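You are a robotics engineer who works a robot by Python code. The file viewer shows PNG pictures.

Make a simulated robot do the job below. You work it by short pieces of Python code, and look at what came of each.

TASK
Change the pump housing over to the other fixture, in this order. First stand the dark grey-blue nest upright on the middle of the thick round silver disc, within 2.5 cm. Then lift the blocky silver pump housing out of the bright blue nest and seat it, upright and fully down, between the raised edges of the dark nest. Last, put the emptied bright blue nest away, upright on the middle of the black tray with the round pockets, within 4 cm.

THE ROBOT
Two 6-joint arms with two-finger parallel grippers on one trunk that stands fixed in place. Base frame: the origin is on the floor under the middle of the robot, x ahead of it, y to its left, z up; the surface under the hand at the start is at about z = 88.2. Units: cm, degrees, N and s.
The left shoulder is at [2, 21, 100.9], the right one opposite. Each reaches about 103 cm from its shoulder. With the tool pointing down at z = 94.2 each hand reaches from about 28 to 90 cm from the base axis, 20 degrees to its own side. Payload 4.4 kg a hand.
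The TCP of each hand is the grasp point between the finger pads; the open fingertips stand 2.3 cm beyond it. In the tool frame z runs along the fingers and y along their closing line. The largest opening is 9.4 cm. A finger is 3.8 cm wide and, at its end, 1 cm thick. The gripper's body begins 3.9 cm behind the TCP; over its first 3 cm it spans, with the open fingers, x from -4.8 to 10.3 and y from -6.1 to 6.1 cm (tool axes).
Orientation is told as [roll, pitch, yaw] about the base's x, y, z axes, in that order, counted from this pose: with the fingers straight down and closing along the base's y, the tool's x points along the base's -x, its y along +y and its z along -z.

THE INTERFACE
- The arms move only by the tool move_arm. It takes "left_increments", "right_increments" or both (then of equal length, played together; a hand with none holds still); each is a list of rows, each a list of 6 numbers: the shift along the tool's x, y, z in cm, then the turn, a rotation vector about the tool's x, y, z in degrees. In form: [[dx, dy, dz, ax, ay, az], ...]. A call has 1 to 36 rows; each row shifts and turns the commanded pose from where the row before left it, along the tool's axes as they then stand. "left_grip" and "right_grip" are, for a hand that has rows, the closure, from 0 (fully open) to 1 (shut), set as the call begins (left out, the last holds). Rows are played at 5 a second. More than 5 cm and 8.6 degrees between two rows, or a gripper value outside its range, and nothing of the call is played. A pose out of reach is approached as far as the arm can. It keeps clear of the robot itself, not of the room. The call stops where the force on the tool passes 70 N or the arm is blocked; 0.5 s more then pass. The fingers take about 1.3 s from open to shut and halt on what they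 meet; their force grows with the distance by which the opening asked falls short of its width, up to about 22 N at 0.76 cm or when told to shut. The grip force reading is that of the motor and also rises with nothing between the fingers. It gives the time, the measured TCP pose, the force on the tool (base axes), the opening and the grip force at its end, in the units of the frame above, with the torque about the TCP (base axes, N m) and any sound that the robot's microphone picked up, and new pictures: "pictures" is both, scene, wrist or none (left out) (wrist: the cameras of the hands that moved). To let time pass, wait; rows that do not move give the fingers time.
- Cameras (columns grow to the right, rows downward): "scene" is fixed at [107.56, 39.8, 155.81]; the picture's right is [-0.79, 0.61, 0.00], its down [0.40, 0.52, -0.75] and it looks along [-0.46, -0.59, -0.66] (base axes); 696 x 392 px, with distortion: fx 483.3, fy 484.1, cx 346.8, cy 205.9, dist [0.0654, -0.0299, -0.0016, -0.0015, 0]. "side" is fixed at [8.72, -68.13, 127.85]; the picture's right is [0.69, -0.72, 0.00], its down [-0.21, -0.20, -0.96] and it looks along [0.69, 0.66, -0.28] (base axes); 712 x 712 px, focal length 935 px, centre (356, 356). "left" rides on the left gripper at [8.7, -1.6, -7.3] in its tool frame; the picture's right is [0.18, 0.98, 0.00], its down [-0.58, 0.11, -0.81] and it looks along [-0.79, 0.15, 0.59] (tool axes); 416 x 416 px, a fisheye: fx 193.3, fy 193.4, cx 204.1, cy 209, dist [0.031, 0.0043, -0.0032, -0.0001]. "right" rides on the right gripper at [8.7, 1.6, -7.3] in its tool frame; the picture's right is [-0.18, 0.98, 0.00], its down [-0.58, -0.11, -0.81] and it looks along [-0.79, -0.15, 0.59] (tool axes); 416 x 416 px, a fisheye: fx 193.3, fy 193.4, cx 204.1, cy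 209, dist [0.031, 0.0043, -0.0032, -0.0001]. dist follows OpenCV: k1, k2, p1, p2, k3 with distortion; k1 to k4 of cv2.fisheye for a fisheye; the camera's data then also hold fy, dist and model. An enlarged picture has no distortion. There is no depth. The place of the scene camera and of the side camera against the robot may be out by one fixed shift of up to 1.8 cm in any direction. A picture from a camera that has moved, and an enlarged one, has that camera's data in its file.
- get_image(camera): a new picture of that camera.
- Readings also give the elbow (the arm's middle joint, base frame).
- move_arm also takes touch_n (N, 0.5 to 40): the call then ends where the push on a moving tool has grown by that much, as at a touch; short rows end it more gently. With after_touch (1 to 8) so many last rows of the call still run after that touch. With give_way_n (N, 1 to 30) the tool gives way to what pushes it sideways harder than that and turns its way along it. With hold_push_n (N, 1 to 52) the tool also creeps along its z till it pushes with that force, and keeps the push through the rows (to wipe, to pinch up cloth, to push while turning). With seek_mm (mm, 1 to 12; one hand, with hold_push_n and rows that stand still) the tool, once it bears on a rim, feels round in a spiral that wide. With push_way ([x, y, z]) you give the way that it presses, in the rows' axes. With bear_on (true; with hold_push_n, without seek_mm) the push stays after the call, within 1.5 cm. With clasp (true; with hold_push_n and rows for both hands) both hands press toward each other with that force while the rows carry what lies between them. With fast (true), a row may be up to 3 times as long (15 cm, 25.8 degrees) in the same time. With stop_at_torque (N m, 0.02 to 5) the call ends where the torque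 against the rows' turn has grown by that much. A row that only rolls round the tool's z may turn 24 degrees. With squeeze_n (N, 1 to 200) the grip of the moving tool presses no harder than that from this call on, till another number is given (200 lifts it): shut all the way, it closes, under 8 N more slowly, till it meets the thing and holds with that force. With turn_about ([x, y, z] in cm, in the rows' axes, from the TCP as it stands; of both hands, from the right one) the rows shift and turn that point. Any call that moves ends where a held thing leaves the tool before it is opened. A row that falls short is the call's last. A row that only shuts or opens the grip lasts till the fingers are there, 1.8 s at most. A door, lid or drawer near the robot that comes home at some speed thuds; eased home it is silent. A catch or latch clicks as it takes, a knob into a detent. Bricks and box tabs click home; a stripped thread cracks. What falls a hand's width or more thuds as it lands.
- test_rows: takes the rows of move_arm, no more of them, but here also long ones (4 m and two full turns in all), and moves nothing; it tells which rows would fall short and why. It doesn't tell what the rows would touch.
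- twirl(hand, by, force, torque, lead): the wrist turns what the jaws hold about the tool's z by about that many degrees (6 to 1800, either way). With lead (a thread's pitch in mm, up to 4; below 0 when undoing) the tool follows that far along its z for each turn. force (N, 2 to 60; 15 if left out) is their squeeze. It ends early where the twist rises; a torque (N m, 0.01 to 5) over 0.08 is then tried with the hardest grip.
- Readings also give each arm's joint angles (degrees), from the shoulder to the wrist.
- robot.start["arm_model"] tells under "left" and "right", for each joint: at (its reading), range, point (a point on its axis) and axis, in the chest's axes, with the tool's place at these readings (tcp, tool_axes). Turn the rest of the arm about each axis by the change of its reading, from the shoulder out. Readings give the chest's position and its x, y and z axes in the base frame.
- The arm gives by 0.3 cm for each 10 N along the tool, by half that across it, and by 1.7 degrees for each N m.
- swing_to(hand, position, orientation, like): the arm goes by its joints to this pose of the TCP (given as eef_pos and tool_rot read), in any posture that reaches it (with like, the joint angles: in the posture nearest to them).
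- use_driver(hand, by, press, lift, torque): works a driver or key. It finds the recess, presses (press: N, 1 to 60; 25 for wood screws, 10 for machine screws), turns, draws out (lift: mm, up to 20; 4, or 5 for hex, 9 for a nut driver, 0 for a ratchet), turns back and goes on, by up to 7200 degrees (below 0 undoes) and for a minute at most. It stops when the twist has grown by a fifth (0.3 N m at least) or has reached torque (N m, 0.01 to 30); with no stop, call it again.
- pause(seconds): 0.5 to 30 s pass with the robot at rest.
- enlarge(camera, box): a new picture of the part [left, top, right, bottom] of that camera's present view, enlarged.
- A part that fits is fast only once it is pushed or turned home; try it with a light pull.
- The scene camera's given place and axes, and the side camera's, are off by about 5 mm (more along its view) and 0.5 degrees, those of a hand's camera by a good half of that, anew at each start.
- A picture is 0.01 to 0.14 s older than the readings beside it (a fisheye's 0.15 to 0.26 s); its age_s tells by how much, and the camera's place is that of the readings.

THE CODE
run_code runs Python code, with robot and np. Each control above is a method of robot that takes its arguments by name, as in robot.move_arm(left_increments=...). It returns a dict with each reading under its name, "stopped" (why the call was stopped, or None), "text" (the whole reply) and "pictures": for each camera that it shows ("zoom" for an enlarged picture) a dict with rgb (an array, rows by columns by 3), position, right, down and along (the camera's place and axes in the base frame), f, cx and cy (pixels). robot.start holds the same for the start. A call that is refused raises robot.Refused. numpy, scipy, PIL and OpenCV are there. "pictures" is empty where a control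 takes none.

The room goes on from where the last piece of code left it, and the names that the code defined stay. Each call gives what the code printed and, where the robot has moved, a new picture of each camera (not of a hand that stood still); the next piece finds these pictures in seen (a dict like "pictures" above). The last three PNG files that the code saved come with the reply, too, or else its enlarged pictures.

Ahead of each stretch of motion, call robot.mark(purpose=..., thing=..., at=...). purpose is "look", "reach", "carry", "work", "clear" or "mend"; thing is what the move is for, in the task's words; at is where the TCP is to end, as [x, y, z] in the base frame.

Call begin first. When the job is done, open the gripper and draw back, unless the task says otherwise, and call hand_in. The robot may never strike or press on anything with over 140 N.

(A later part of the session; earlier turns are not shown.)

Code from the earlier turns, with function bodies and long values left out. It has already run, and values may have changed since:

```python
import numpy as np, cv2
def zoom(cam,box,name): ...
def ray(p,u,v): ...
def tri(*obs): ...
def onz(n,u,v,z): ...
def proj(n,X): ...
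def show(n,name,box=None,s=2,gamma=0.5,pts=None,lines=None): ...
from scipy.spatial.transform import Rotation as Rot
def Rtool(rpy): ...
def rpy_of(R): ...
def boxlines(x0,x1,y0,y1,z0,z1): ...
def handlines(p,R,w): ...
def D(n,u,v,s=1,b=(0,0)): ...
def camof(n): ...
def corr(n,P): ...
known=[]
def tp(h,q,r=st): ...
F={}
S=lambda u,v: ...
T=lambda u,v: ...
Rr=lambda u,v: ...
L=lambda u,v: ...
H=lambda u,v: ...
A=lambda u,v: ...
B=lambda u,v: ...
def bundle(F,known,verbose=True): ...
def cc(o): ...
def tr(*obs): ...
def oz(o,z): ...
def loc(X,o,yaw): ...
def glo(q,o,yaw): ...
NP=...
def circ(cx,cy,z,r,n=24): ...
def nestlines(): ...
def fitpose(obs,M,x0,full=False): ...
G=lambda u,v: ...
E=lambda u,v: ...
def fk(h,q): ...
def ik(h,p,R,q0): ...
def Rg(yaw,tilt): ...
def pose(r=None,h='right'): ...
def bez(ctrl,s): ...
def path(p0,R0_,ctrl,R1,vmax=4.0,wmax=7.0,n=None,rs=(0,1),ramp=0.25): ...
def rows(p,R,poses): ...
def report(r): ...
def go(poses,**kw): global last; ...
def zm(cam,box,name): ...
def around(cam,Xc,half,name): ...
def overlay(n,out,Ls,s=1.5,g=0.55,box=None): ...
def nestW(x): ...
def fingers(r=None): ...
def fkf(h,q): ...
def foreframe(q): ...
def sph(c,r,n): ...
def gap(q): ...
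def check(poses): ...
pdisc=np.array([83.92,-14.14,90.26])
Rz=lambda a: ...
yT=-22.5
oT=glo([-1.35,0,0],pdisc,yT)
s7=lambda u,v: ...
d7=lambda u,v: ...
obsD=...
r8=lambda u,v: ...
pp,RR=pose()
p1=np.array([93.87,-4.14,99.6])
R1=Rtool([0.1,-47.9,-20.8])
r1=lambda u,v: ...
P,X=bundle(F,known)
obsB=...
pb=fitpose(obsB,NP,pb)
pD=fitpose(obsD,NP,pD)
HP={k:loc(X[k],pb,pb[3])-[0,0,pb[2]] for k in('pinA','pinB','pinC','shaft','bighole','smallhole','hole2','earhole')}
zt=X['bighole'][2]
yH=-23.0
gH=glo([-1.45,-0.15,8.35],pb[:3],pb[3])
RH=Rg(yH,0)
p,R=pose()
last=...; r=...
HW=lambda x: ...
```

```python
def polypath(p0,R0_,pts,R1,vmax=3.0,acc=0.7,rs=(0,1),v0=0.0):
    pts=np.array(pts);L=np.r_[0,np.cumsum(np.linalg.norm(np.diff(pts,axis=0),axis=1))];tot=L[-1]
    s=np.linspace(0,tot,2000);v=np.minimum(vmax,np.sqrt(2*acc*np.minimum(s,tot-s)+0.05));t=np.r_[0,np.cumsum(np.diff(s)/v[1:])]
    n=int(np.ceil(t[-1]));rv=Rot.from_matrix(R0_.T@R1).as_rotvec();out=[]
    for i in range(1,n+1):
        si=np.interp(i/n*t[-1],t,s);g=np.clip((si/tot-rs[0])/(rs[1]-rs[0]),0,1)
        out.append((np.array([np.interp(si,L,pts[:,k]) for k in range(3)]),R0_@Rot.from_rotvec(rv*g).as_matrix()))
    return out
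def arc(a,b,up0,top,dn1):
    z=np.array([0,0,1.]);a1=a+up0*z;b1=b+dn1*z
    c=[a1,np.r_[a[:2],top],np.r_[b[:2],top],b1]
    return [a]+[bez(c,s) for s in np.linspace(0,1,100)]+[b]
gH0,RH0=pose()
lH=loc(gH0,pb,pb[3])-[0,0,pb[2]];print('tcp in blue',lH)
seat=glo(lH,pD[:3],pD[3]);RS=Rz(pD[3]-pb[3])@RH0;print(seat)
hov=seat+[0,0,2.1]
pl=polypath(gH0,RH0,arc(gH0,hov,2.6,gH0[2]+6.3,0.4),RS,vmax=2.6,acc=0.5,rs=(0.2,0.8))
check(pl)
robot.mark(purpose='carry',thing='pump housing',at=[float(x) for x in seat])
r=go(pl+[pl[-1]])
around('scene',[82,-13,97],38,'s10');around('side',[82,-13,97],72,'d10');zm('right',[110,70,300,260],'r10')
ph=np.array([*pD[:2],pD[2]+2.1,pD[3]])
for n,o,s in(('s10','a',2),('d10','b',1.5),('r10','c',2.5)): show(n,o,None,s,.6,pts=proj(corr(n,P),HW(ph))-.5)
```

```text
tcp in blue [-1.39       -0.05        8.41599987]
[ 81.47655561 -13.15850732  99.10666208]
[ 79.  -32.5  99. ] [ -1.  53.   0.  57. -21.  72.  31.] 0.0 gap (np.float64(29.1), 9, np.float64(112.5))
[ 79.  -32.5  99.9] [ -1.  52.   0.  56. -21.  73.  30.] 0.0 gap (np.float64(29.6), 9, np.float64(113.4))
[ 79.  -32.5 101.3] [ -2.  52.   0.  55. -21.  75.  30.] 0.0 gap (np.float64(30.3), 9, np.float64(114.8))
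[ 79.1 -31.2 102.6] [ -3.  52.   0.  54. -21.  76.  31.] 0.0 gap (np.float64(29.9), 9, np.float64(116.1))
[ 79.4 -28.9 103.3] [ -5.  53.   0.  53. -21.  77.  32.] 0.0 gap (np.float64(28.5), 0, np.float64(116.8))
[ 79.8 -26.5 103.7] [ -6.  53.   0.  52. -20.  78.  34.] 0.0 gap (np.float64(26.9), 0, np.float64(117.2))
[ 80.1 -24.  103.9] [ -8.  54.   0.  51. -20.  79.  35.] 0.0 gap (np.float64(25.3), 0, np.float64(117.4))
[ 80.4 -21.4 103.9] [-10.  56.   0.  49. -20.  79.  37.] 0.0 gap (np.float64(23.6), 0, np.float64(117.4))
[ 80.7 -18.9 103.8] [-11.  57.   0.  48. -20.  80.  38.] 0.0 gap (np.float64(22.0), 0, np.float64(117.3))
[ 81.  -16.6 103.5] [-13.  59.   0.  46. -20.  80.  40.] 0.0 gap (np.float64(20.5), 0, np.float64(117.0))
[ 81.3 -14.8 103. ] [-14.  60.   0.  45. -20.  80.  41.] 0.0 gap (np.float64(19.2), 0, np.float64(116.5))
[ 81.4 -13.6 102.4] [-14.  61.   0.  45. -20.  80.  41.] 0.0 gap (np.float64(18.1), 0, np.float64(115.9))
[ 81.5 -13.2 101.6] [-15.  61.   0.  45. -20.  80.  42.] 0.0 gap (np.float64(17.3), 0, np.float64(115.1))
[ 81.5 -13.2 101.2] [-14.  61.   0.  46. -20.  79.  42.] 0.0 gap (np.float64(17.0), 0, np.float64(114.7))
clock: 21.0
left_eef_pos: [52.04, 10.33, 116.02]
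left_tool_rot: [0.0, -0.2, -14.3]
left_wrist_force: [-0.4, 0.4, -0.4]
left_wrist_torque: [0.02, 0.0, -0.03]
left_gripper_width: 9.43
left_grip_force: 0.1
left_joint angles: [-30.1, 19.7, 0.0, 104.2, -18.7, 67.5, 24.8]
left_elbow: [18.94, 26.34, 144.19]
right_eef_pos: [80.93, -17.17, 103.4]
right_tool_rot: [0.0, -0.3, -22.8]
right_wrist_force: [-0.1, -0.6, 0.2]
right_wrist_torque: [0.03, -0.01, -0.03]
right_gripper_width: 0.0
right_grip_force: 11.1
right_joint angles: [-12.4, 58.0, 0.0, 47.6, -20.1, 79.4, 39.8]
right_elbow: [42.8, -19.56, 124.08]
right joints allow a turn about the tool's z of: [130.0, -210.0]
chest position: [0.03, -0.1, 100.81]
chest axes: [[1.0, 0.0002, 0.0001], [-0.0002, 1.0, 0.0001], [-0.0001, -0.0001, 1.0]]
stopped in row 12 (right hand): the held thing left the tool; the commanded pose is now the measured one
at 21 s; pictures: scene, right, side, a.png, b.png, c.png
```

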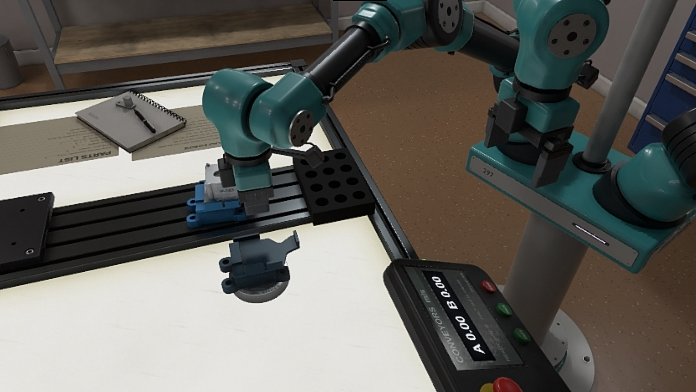

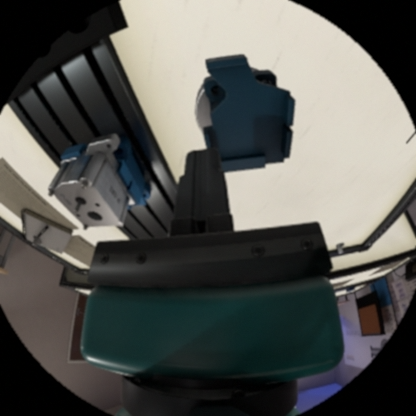

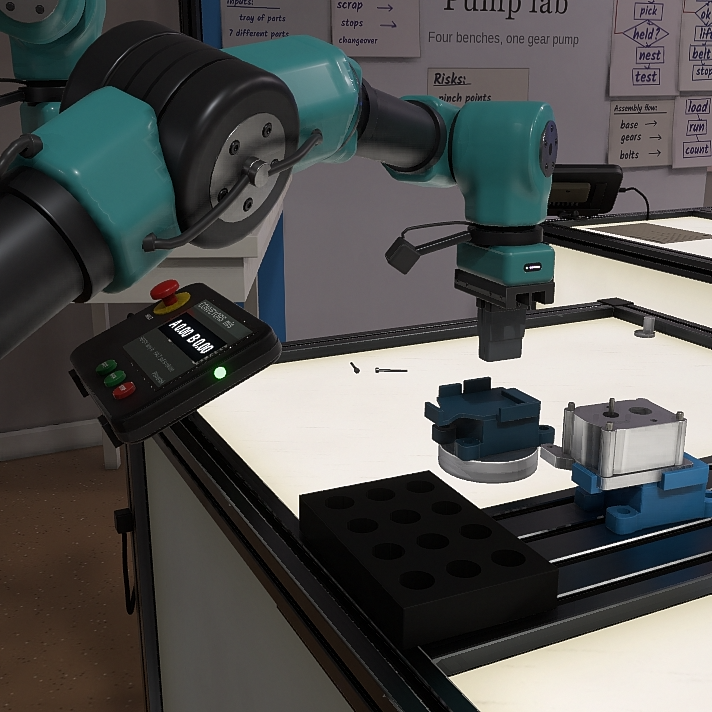

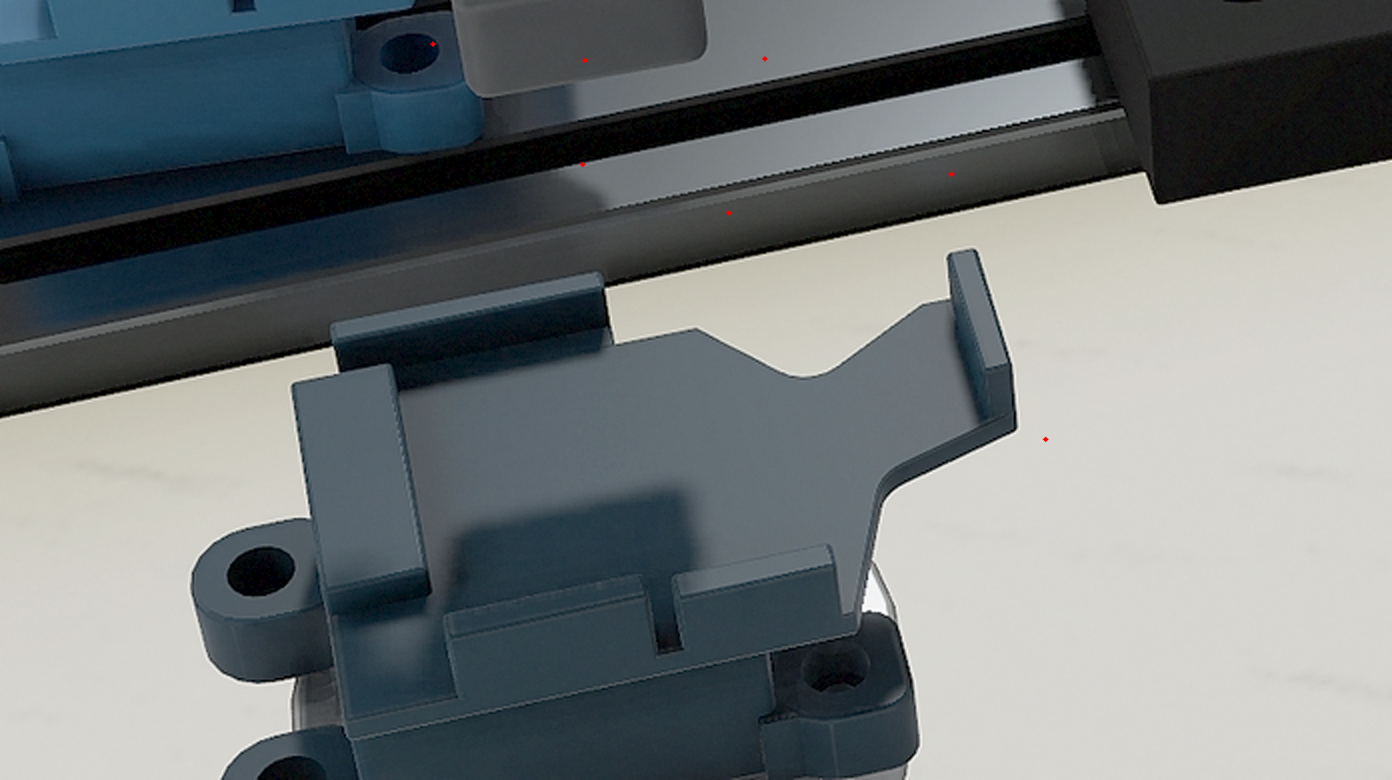

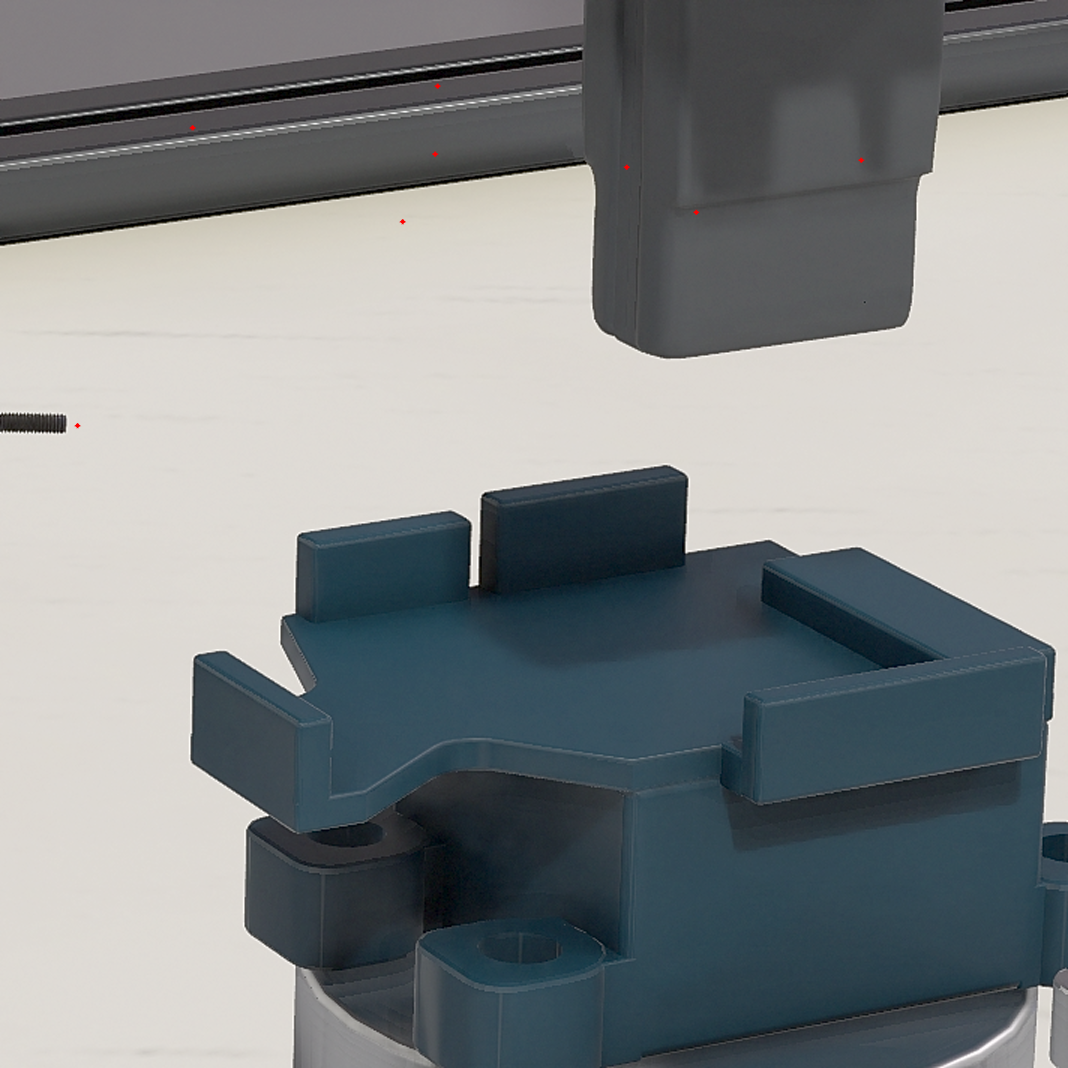

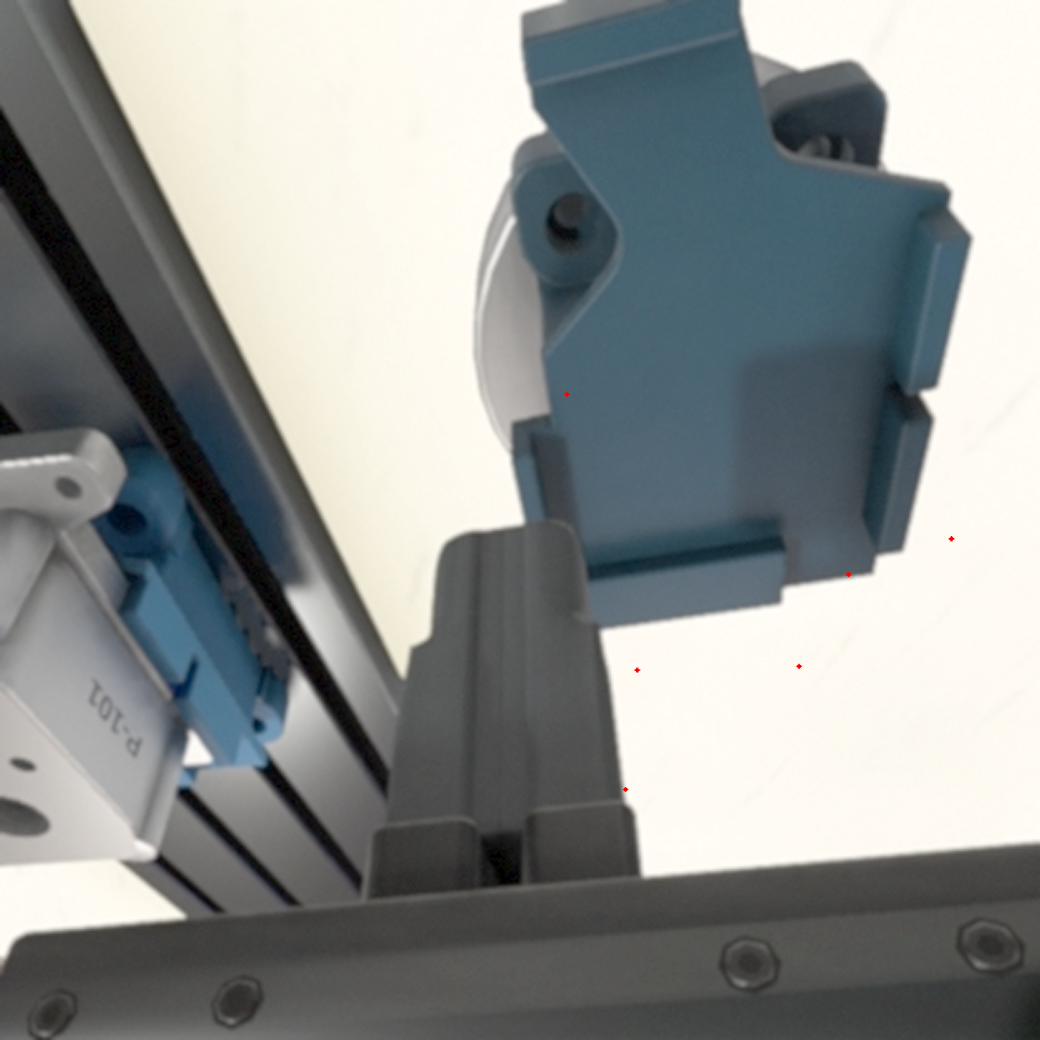

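```python
around('scene',[79,-32,95],40,'s11');around('side',[79,-32,95],86,'d11');zm('right',[30,110,170,250],'r11')
for n,o,s in(('s11','a',2),('d11','b',1.5),('r11','c',2.5)): show(n,o,None,s,.6,pts=proj(corr(n,P),HW(pb))-.5)
print(last.keys())
```

```text
dict_keys(['stopped', 'text', 'clock', 'left_eef_pos', 'left_tool_rot', 'left_wrist_force', 'left_wrist_torque', 'left_gripper_width', 'left_grip_force', 'left_joint angles', 'left_elbow', 'right_eef_pos', 'right_tool_rot', 'right_wrist_force', 'right_wrist_torque', 'right_gripper_width', 'right_grip_force', 'right_joint angles', 'right_elbow', "right joints allow a turn about the tool's z of", 'chest position', 'chest axes', 'stopped in row 12 (right hand)', 'pictures'])
at 21 s; pictures: a.png, b.png, c.png
```

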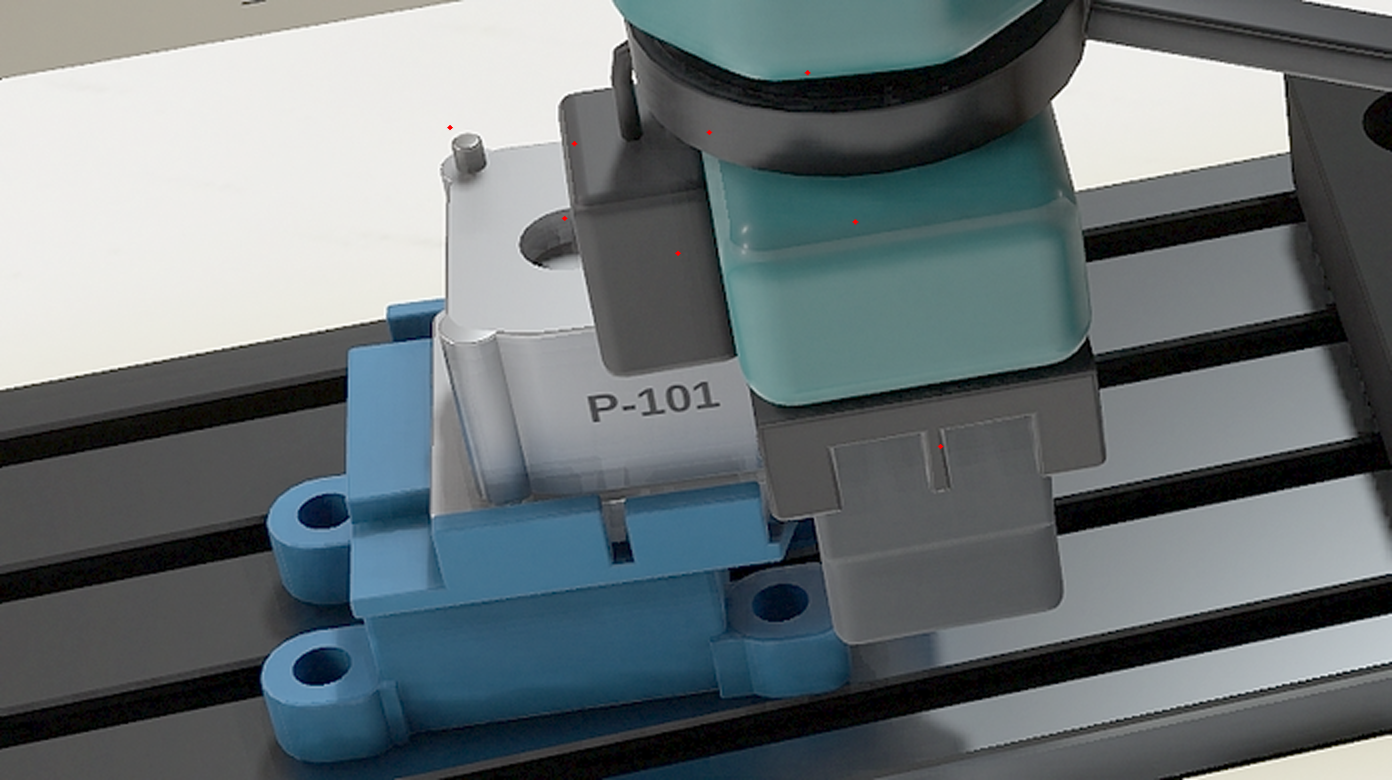

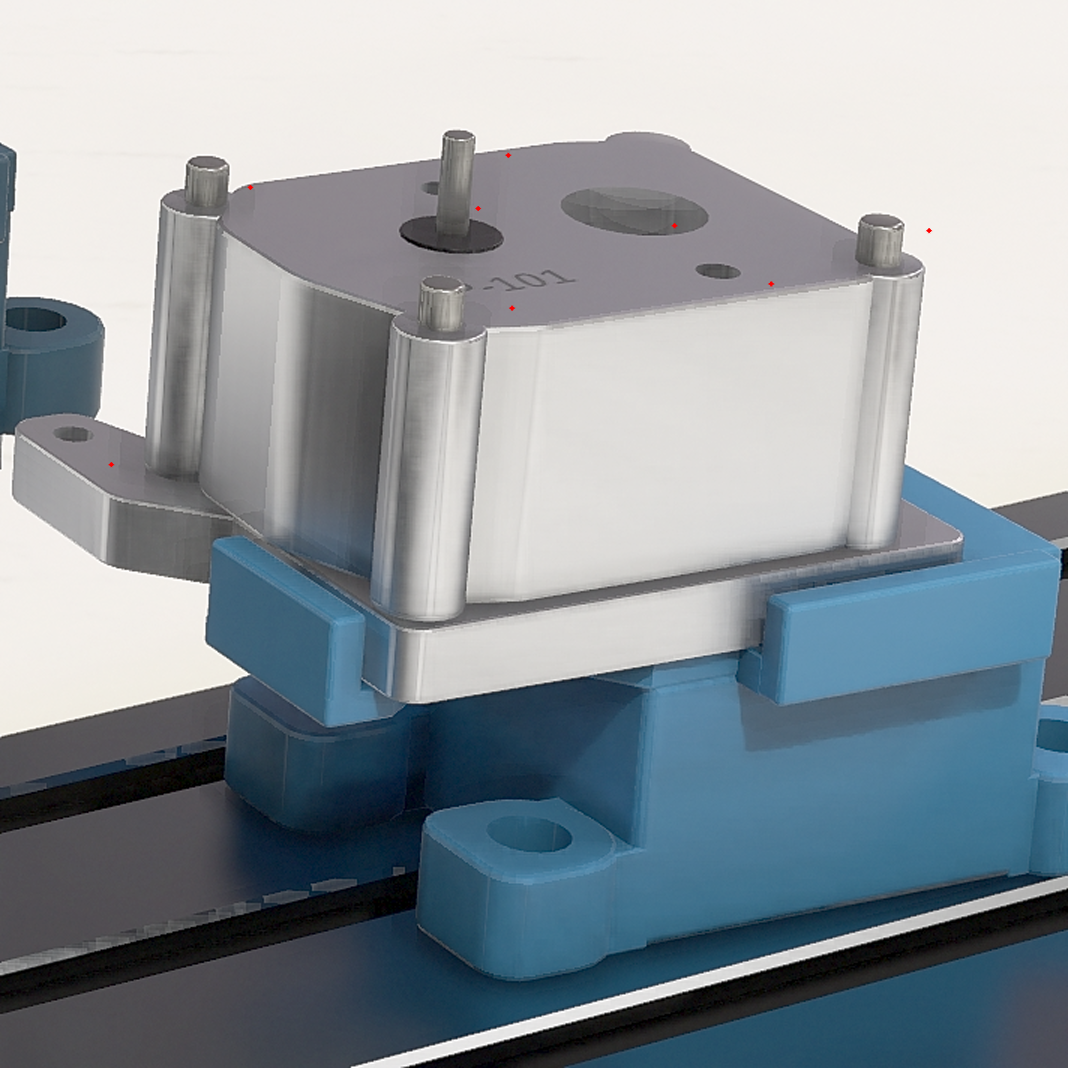

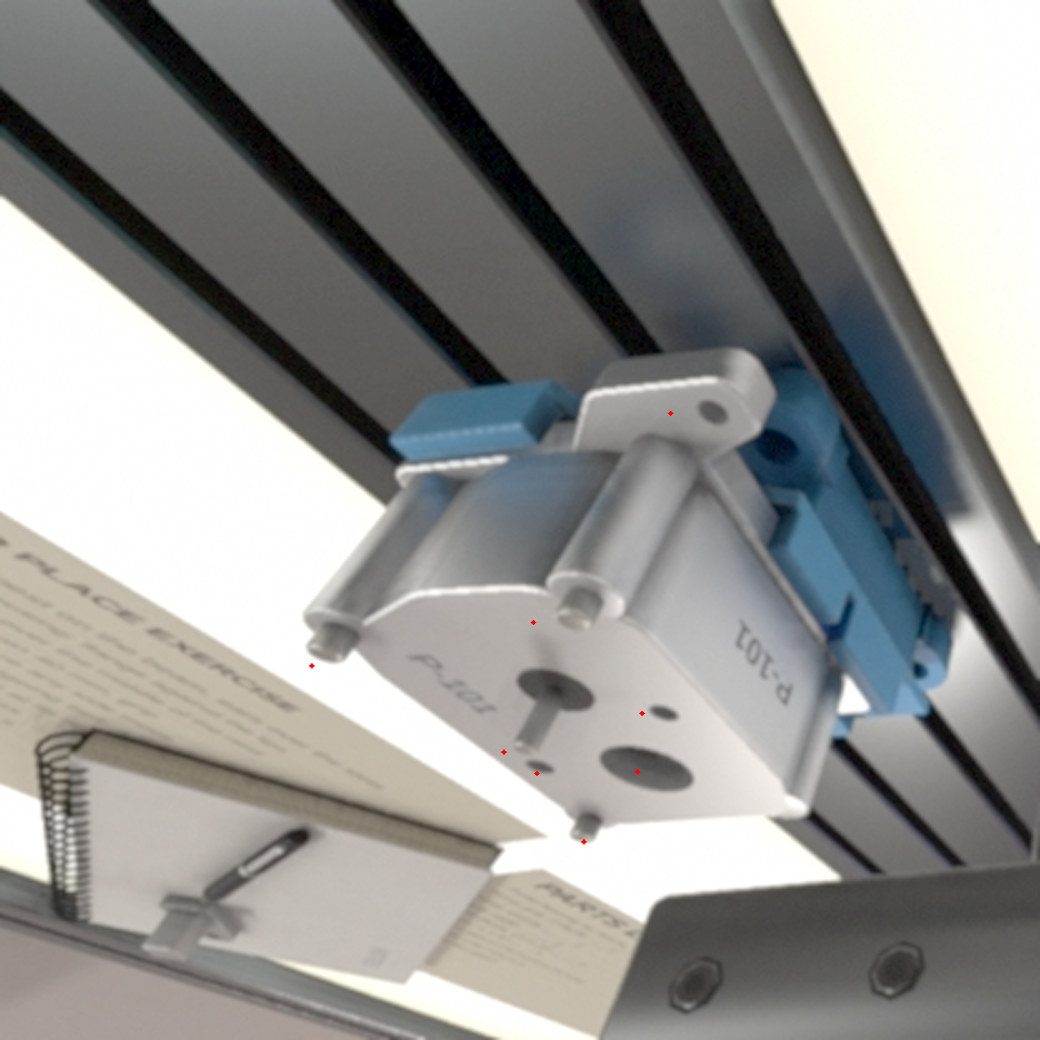

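```python
for k in F: F[k]=[o for o in F[k] if o[0] not in('r1','r8')]
r9=lambda u,v:D('r9',u,v,2.5);s9=lambda u,v:D('s9',u,v,2);d9=lambda u,v:D('d9',u,v,1.5)
F['g_pinB']=[r9(214,660),s9(829,80),d9(502,361)];F['g_pinC']=[r9(750,561),s9(882,247),d9(221,232)];F['g_ear']=[r9(828,205),s9(976,497),d9(69,528)];F['g_shaft']=[r9(526,825),d9(498,197)]
for k in [k for k in F if len(F[k])<2]: del F[k]
P,X=bundle(F,known,False);print({k:v.round(2) for k,v in P.items()})
pb=fitpose(obsB,NP,pb);pD=fitpose(obsD,NP,pD)
HP={k:loc(X[k],pb,pb[3])-[0,0,pb[2]] for k in('pinA','pinB','pinC','shaft','bighole','smallhole','hole2','earhole')};print(HP)
s11=lambda u,v:D('s11',u,v,2);d11=lambda u,v:D('d11',u,v,1.5);r11=lambda u,v:D('r11',u,v,2.5)
pb2=fitpose([('h1',s11(324,510)),('h2',s11(322,666)),('h4',s11(780,602)),('h3',d11(529,834)),('tail_a',d11(334,623)),('tail_b',d11(214,540)),('lipm_n',d11(787,605)),('lipm_f',d11(1060,552)),('lipm_f',s11(387,306)),('corner2',s11(352,600)),('blk2',s11(351,497)),('blk3',s11(348,349)),('lipp_f',s11(436,534)),('lipp_n',s11(761,498))],NP,pb)
oh=[('pinA',s11(467,141)),('pinA',d11(880,221)),('pinB',d11(443,284)),('pinC',d11(207,162)),('shaft',d11(459,136)),('bighole',d11(635,211)),('smallhole',d11(718,271)),('earhole',d11(73,434))]
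ph2=fitpose(oh,HP,pb)
ph3=fitpose([('pinA',r11(583,835)),('pinB',r11(328,650)),('pinC',r11(573,617)),('shaft',r11(526,746)),('bighole',r11(647,768)),('smallhole',r11(540,767)),('hole2',r11(664,713)),('earhole',r11(712,412))],HP,pb)
```

```text
{'shift': array([-0.44,  0.12, -0.44]), 'scene': array([-0.18, -0.62,  0.21,  0.22,  0.09, -0.69]), 'side': array([ 0.12,  0.77, -0.31,  0.09,  0.07,  0.11]), 'right': array([-0.04, -0.22, -0.06,  0.09, -0.17, -0.16]), 'left': array([-0.11, -0.29,  0.03, -0.08, -0.11,  0.45])}
fit [ 80.26 -32.94  90.09 -22.76] [0.01 0.04 0.01 0.03 0.01 0.02 0.06 0.05 0.01 0.04 0.01 0.02 0.02 0.07
 0.02]
fit [ 82.78 -13.62  90.73 -22.45] [0.03 0.04 0.05 0.01 0.01 0.03 0.01 0.04 0.05 0.03 0.04 0.04 0.01 0.01
 0.04 0.02 0.01 0.02 0.02 0.04 0.01 0.05 0.03 0.05 0.02 0.03]
{'pinA': array([ 2.09      , -2.69      ,  9.95716436]), 'pinB': array([-4.92      , -2.73      ,  9.90716436]), 'pinC': array([-5.24      ,  2.5       ,  9.93716436]), 'shaft': array([-2.83      ,  0.08      , 10.83716436]), 'bighole': array([0.19      , 0.11      , 9.37716436]), 'smallhole': array([-0.2       , -2.29      ,  9.38716436]), 'hole2': array([-1.84      ,  1.83      ,  9.36716436]), 'earhole': array([-6.12      ,  4.07      ,  5.36716436])}
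fit [ 80.35 -32.27  90.12 -26.07] [0.03 0.02 0.03 0.02 0.05 0.04 0.02 0.07 0.03 0.05 0.09 0.05 0.04 0.03]
fit [ 80.43 -32.25  90.09 -26.83] [0.01 0.02 0.03 0.01 0.01 0.01 0.02 0.02]
fit [ 80.23 -32.61  89.98 -26.74] [0.03 0.03 0.03 0.02 0.02 0.04 0.06 0.01]
at 21 s; pictures: none, as the robot has not moved
```

```python
gH=glo([-1.5,-0.1,8.15],ph2[:3],ph2[3]);RH=Rg(ph2[3]-0.2,0)
p,R=pose()
pts=[bez([p,p+[0,-3,2.6],np.r_[gH[:2],106.5],np.r_[gH[:2],102.8]],s) for s in np.linspace(0,1,100)]+[gH]
pl=polypath(p,R,pts,RH,vmax=2.6,acc=0.55,rs=(0,0.7))
check(pl)
robot.mark(purpose='mend',thing='pump housing',at=[float(x) for x in gH])
r=robot.move_arm(right_increments=rows(p,R,pl),right_grip=0.05);last=r
print(gH,r['right_eef_pos'],r['right_tool_rot'],r['right_wrist_force'],r['right_gripper_width'],r['stopped'])
if r['stopped'] is None and np.linalg.norm(np.array(r['right_eef_pos'])-gH)<0.35:
    r=robot.move_arm(right_increments=[[0]*6],right_grip=1);last=r;print(r['text'])
around('scene',[79,-32,96],36,'s12');around('side',[79,-32,96],80,'d12');zm('right',[110,70,300,260],'r12')
for n,o,s in(('s12','a',2),('d12','b',1.5),('r12','c',2.5)): show(n,o,None,s,.6,pts=proj(corr(n,P),HW(ph2))-.5)
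```

```text
[ 80.9 -17.6 103.7] [-12.  58.   0.  47. -20.  80.  40.] 0.0 gap (np.float64(21.1), 0, np.float64(117.2))
[ 80.9 -18.5 104.2] [-12.  57.   0.  47. -20.  80.  39.] 0.0 gap (np.float64(22.0), 0, np.float64(117.7))
[ 80.7 -20.  104.7] [-11.  56.   0.  47. -20.  81.  39.] 0.0 gap (np.float64(23.3), 0, np.float64(118.2))
[ 80.5 -22.  105.2] [-10.  55.   0.  48. -20.  81.  38.] 0.0 gap (np.float64(24.9), 0, np.float64(118.7))
[ 80.1 -24.6 105.4] [ -8.  54.   0.  49. -20.  81.  37.] 0.0 gap (np.float64(26.7), 0, np.float64(118.9))
[ 79.8 -27.1 105.4] [ -6.  53.   0.  50. -20.  80.  36.] 0.0 gap (np.float64(28.5), 0, np.float64(118.9))
[ 79.4 -29.6 104.9] [ -4.  52.   0.  51. -20.  79.  35.] 0.0 gap (np.float64(30.0), 0, np.float64(118.4))
[ 79.1 -31.5 103.4] [ -3.  52.   0.  53. -21.  77.  35.] 0.0 gap (np.float64(30.6), 9, np.float64(116.9))
[ 79.1 -31.7 101.3] [ -2.  52.   0.  55. -21.  75.  35.] 0.0 gap (np.float64(29.6), 9, np.float64(114.8))
[ 79.1 -31.7  99.7] [ -2.  53.   0.  56. -21.  73.  35.] 0.0 gap (np.float64(28.8), 9, np.float64(113.2))
[ 79.1 -31.7  98.7] [ -1.  53.   0.  57. -21.  72.  36.] 0.0 gap (np.float64(28.3), 9, np.float64(112.2))
[ 79.1 -31.7  98.2] [ -1.  53.   0.  58. -21.  71.  36.] 0.0 gap (np.float64(28.1), 9, np.float64(111.7))
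[ 79.05044197 -31.65905978  98.23803058] [78.93, -31.83, 98.36] [-0.3, -0.1, -27.0] [0.3, -0.4, -0.6] 8.9 None
clock: 25.0
left_eef_pos: [52.06, 10.33, 116.02]
left_tool_rot: [0.0, -0.2, -14.3]
left_wrist_force: [-0.8, -0.7, 0.8]
left_mean force: [0.02, 0.06, -0.13]
left_wrist_torque: [-0.03, -0.01, 0.0]
left_gripper_width: 9.43
left_grip_force: 0.0
left_joint angles: [-30.1, 19.7, 0.0, 104.2, -18.7, 67.5, 24.8]
left_elbow: [18.94, 26.34, 144.19]
right_eef_pos: [78.94, -31.8, 98.37]
right_tool_rot: [-0.2, -0.1, -26.9]
right_wrist_force: [0.5, 0.0, 0.3]
right_mean force: [0.35, -0.02, 0.0]
right_wrist_torque: [-0.07, -0.03, -0.02]
right_gripper_width: 6.19
right_grip_force: 22.6
right_joint angles: [-1.3, 53.0, 0.0, 57.7, -21.5, 71.0, 35.5]
right_elbow: [41.93, -28.65, 124.14]
right joints allow a turn about the tool's z of: [130.0, -200.0]
chest position: [0.04, -0.09, 100.81]
chest axes: [[1.0, 0.0, 0.0], [0.0, 1.0, 0.0], [0.0, 0.0, 1.0]]
at 25 s; pictures: scene, right, side, a.png, b.png, c.png
```

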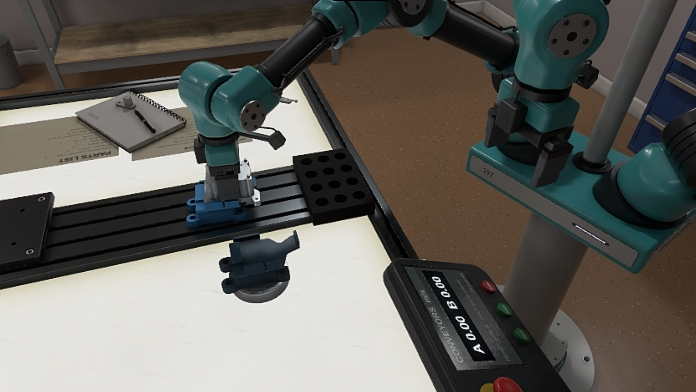

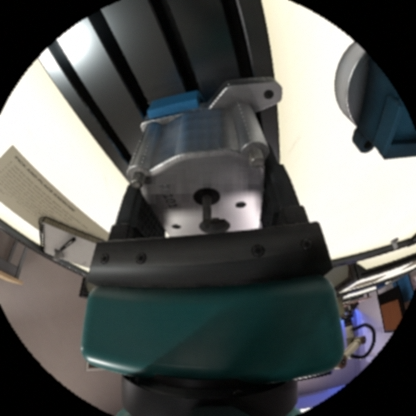

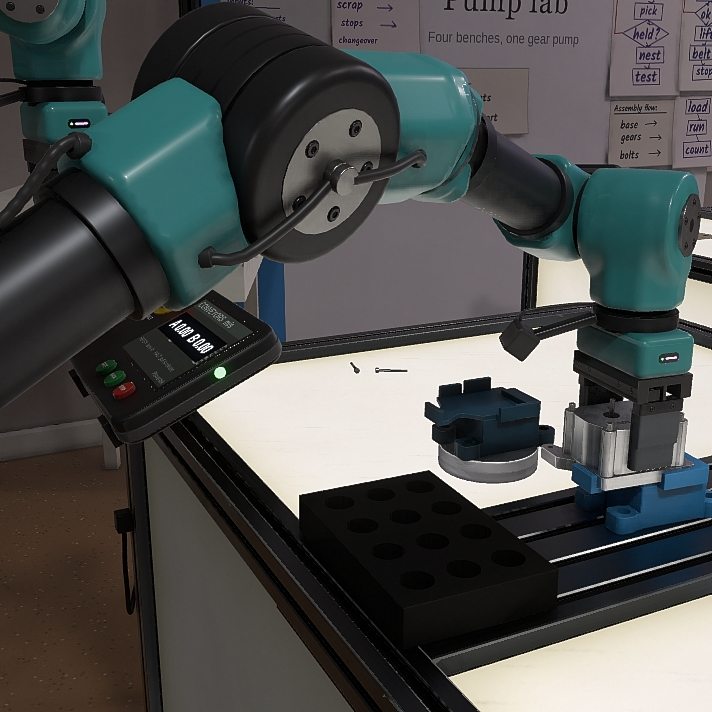

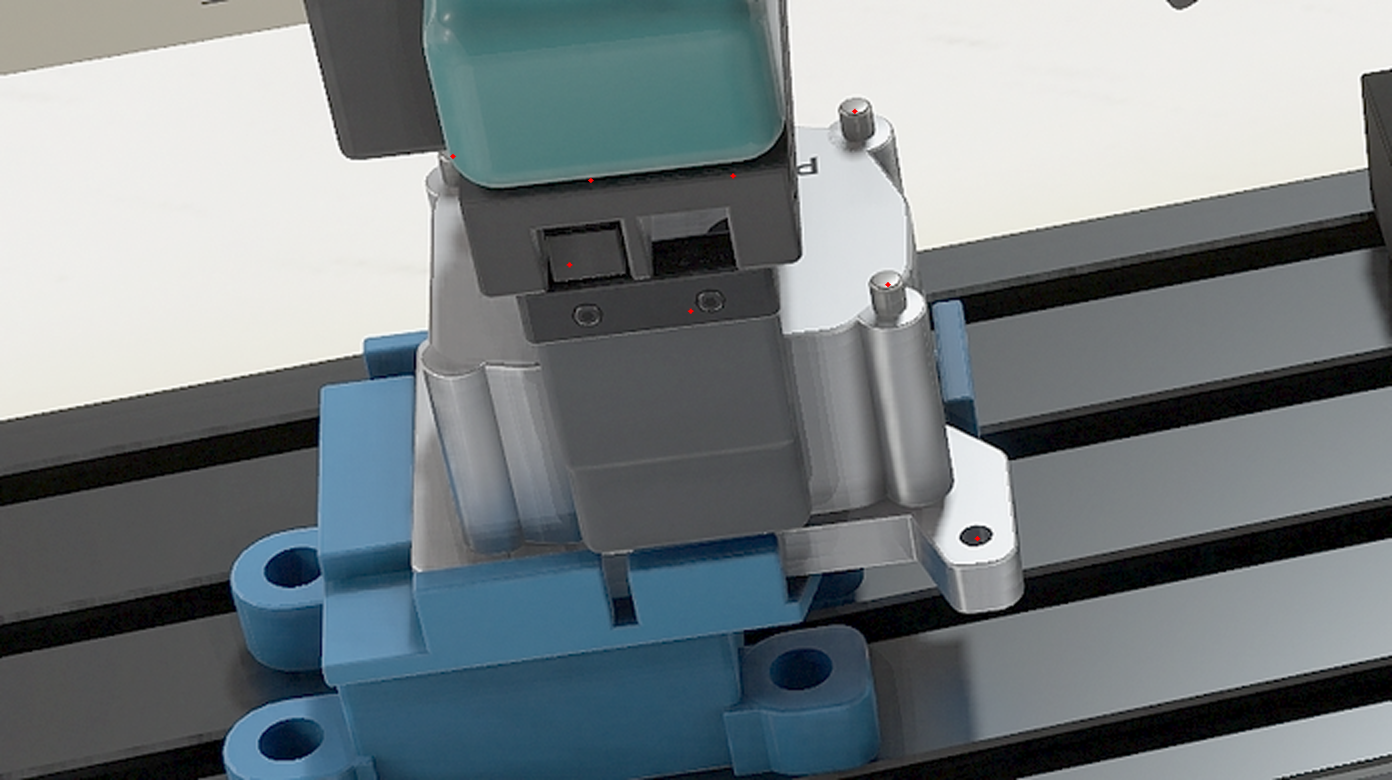

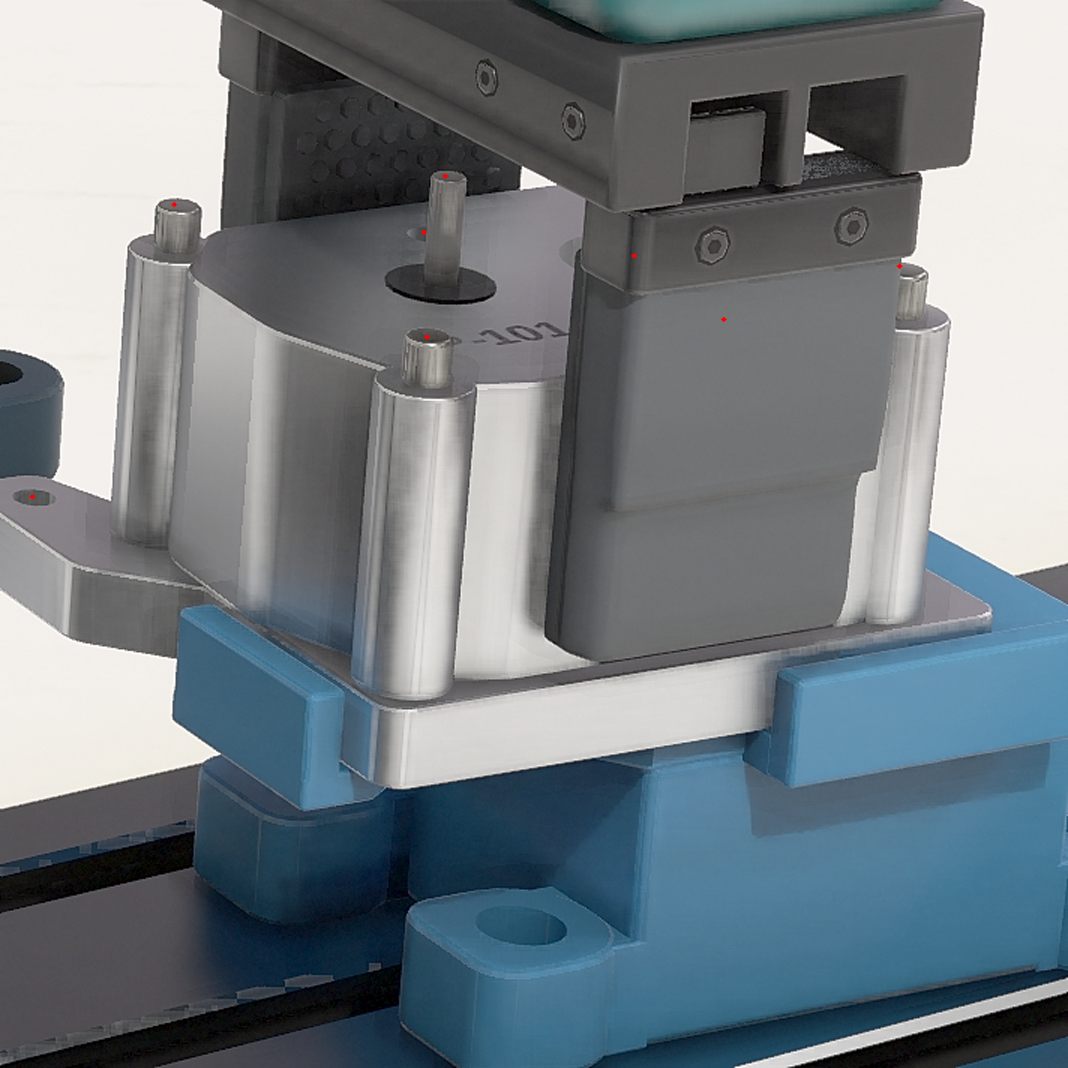

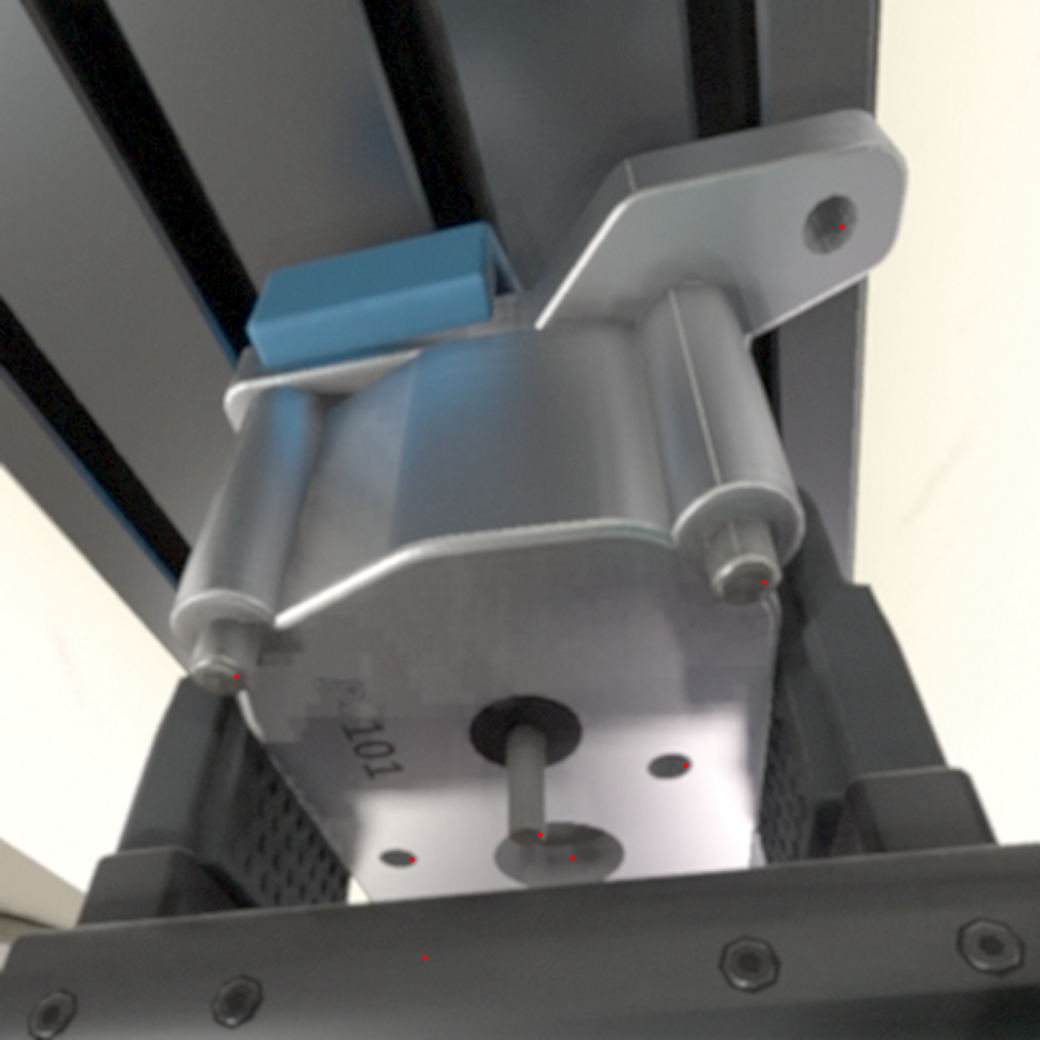

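```python
gH1,RH1=pose()
robot.mark(purpose='carry',thing='pump housing',at=[float(x) for x in glo(loc(gH1,ph2,ph2[3])-[0,0,ph2[2]],pD[:3],pD[3])])
r=robot.move_arm(right_increments=[[0,0,-0.16,0,0,0]]*5+[[0]*6]*2);last=r;print(r['text'])
around('scene',[79,-32,96],36,'s13');around('side',[79,-32,96],80,'d13');zm('right',[110,70,300,260],'r13')
for n,o,s in(('s13','a',2),('d13','b',1.5),('r13','c',2.5)): show(n,o,None,s,.6,pts=proj(corr(n,P),HW(ph2))-.5)
```

```text
clock: 26.5
left_eef_pos: [52.07, 10.32, 116.01]
left_tool_rot: [0.0, -0.2, -14.3]
left_wrist_force: [0.2, -0.6, 0.4]
left_mean force: [0.11, -0.08, -0.27]
left_wrist_torque: [-0.01, -0.02, 0.0]
left_gripper_width: 9.43
left_grip_force: 0.1
left_joint angles: [-30.1, 19.7, 0.0, 104.2, -18.7, 67.5, 24.8]
left_elbow: [18.94, 26.34, 144.19]
right_eef_pos: [78.98, -31.57, 98.78]
right_tool_rot: [-0.2, -0.1, -26.9]
right_wrist_force: [-1.1, -0.3, -7.5]
right_mean force: [0.17, 0.02, -7.06]
right_wrist_torque: [0.01, 0.03, -0.01]
right_gripper_width: 6.19
right_grip_force: 22.7
right_joint angles: [-1.5, 52.9, 0.0, 57.4, -21.4, 71.5, 35.6]
right_elbow: [41.57, -28.45, 124.7]
right joints allow a turn about the tool's z of: [130.0, -200.0]
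chest position: [0.05, -0.09, 100.81]
chest axes: [[1.0, 0.0, -0.0001], [0.0, 1.0, 0.0], [0.0001, 0.0, 1.0]]
at 27 s; pictures: scene, right, side, a.png, b.png, c.png
```

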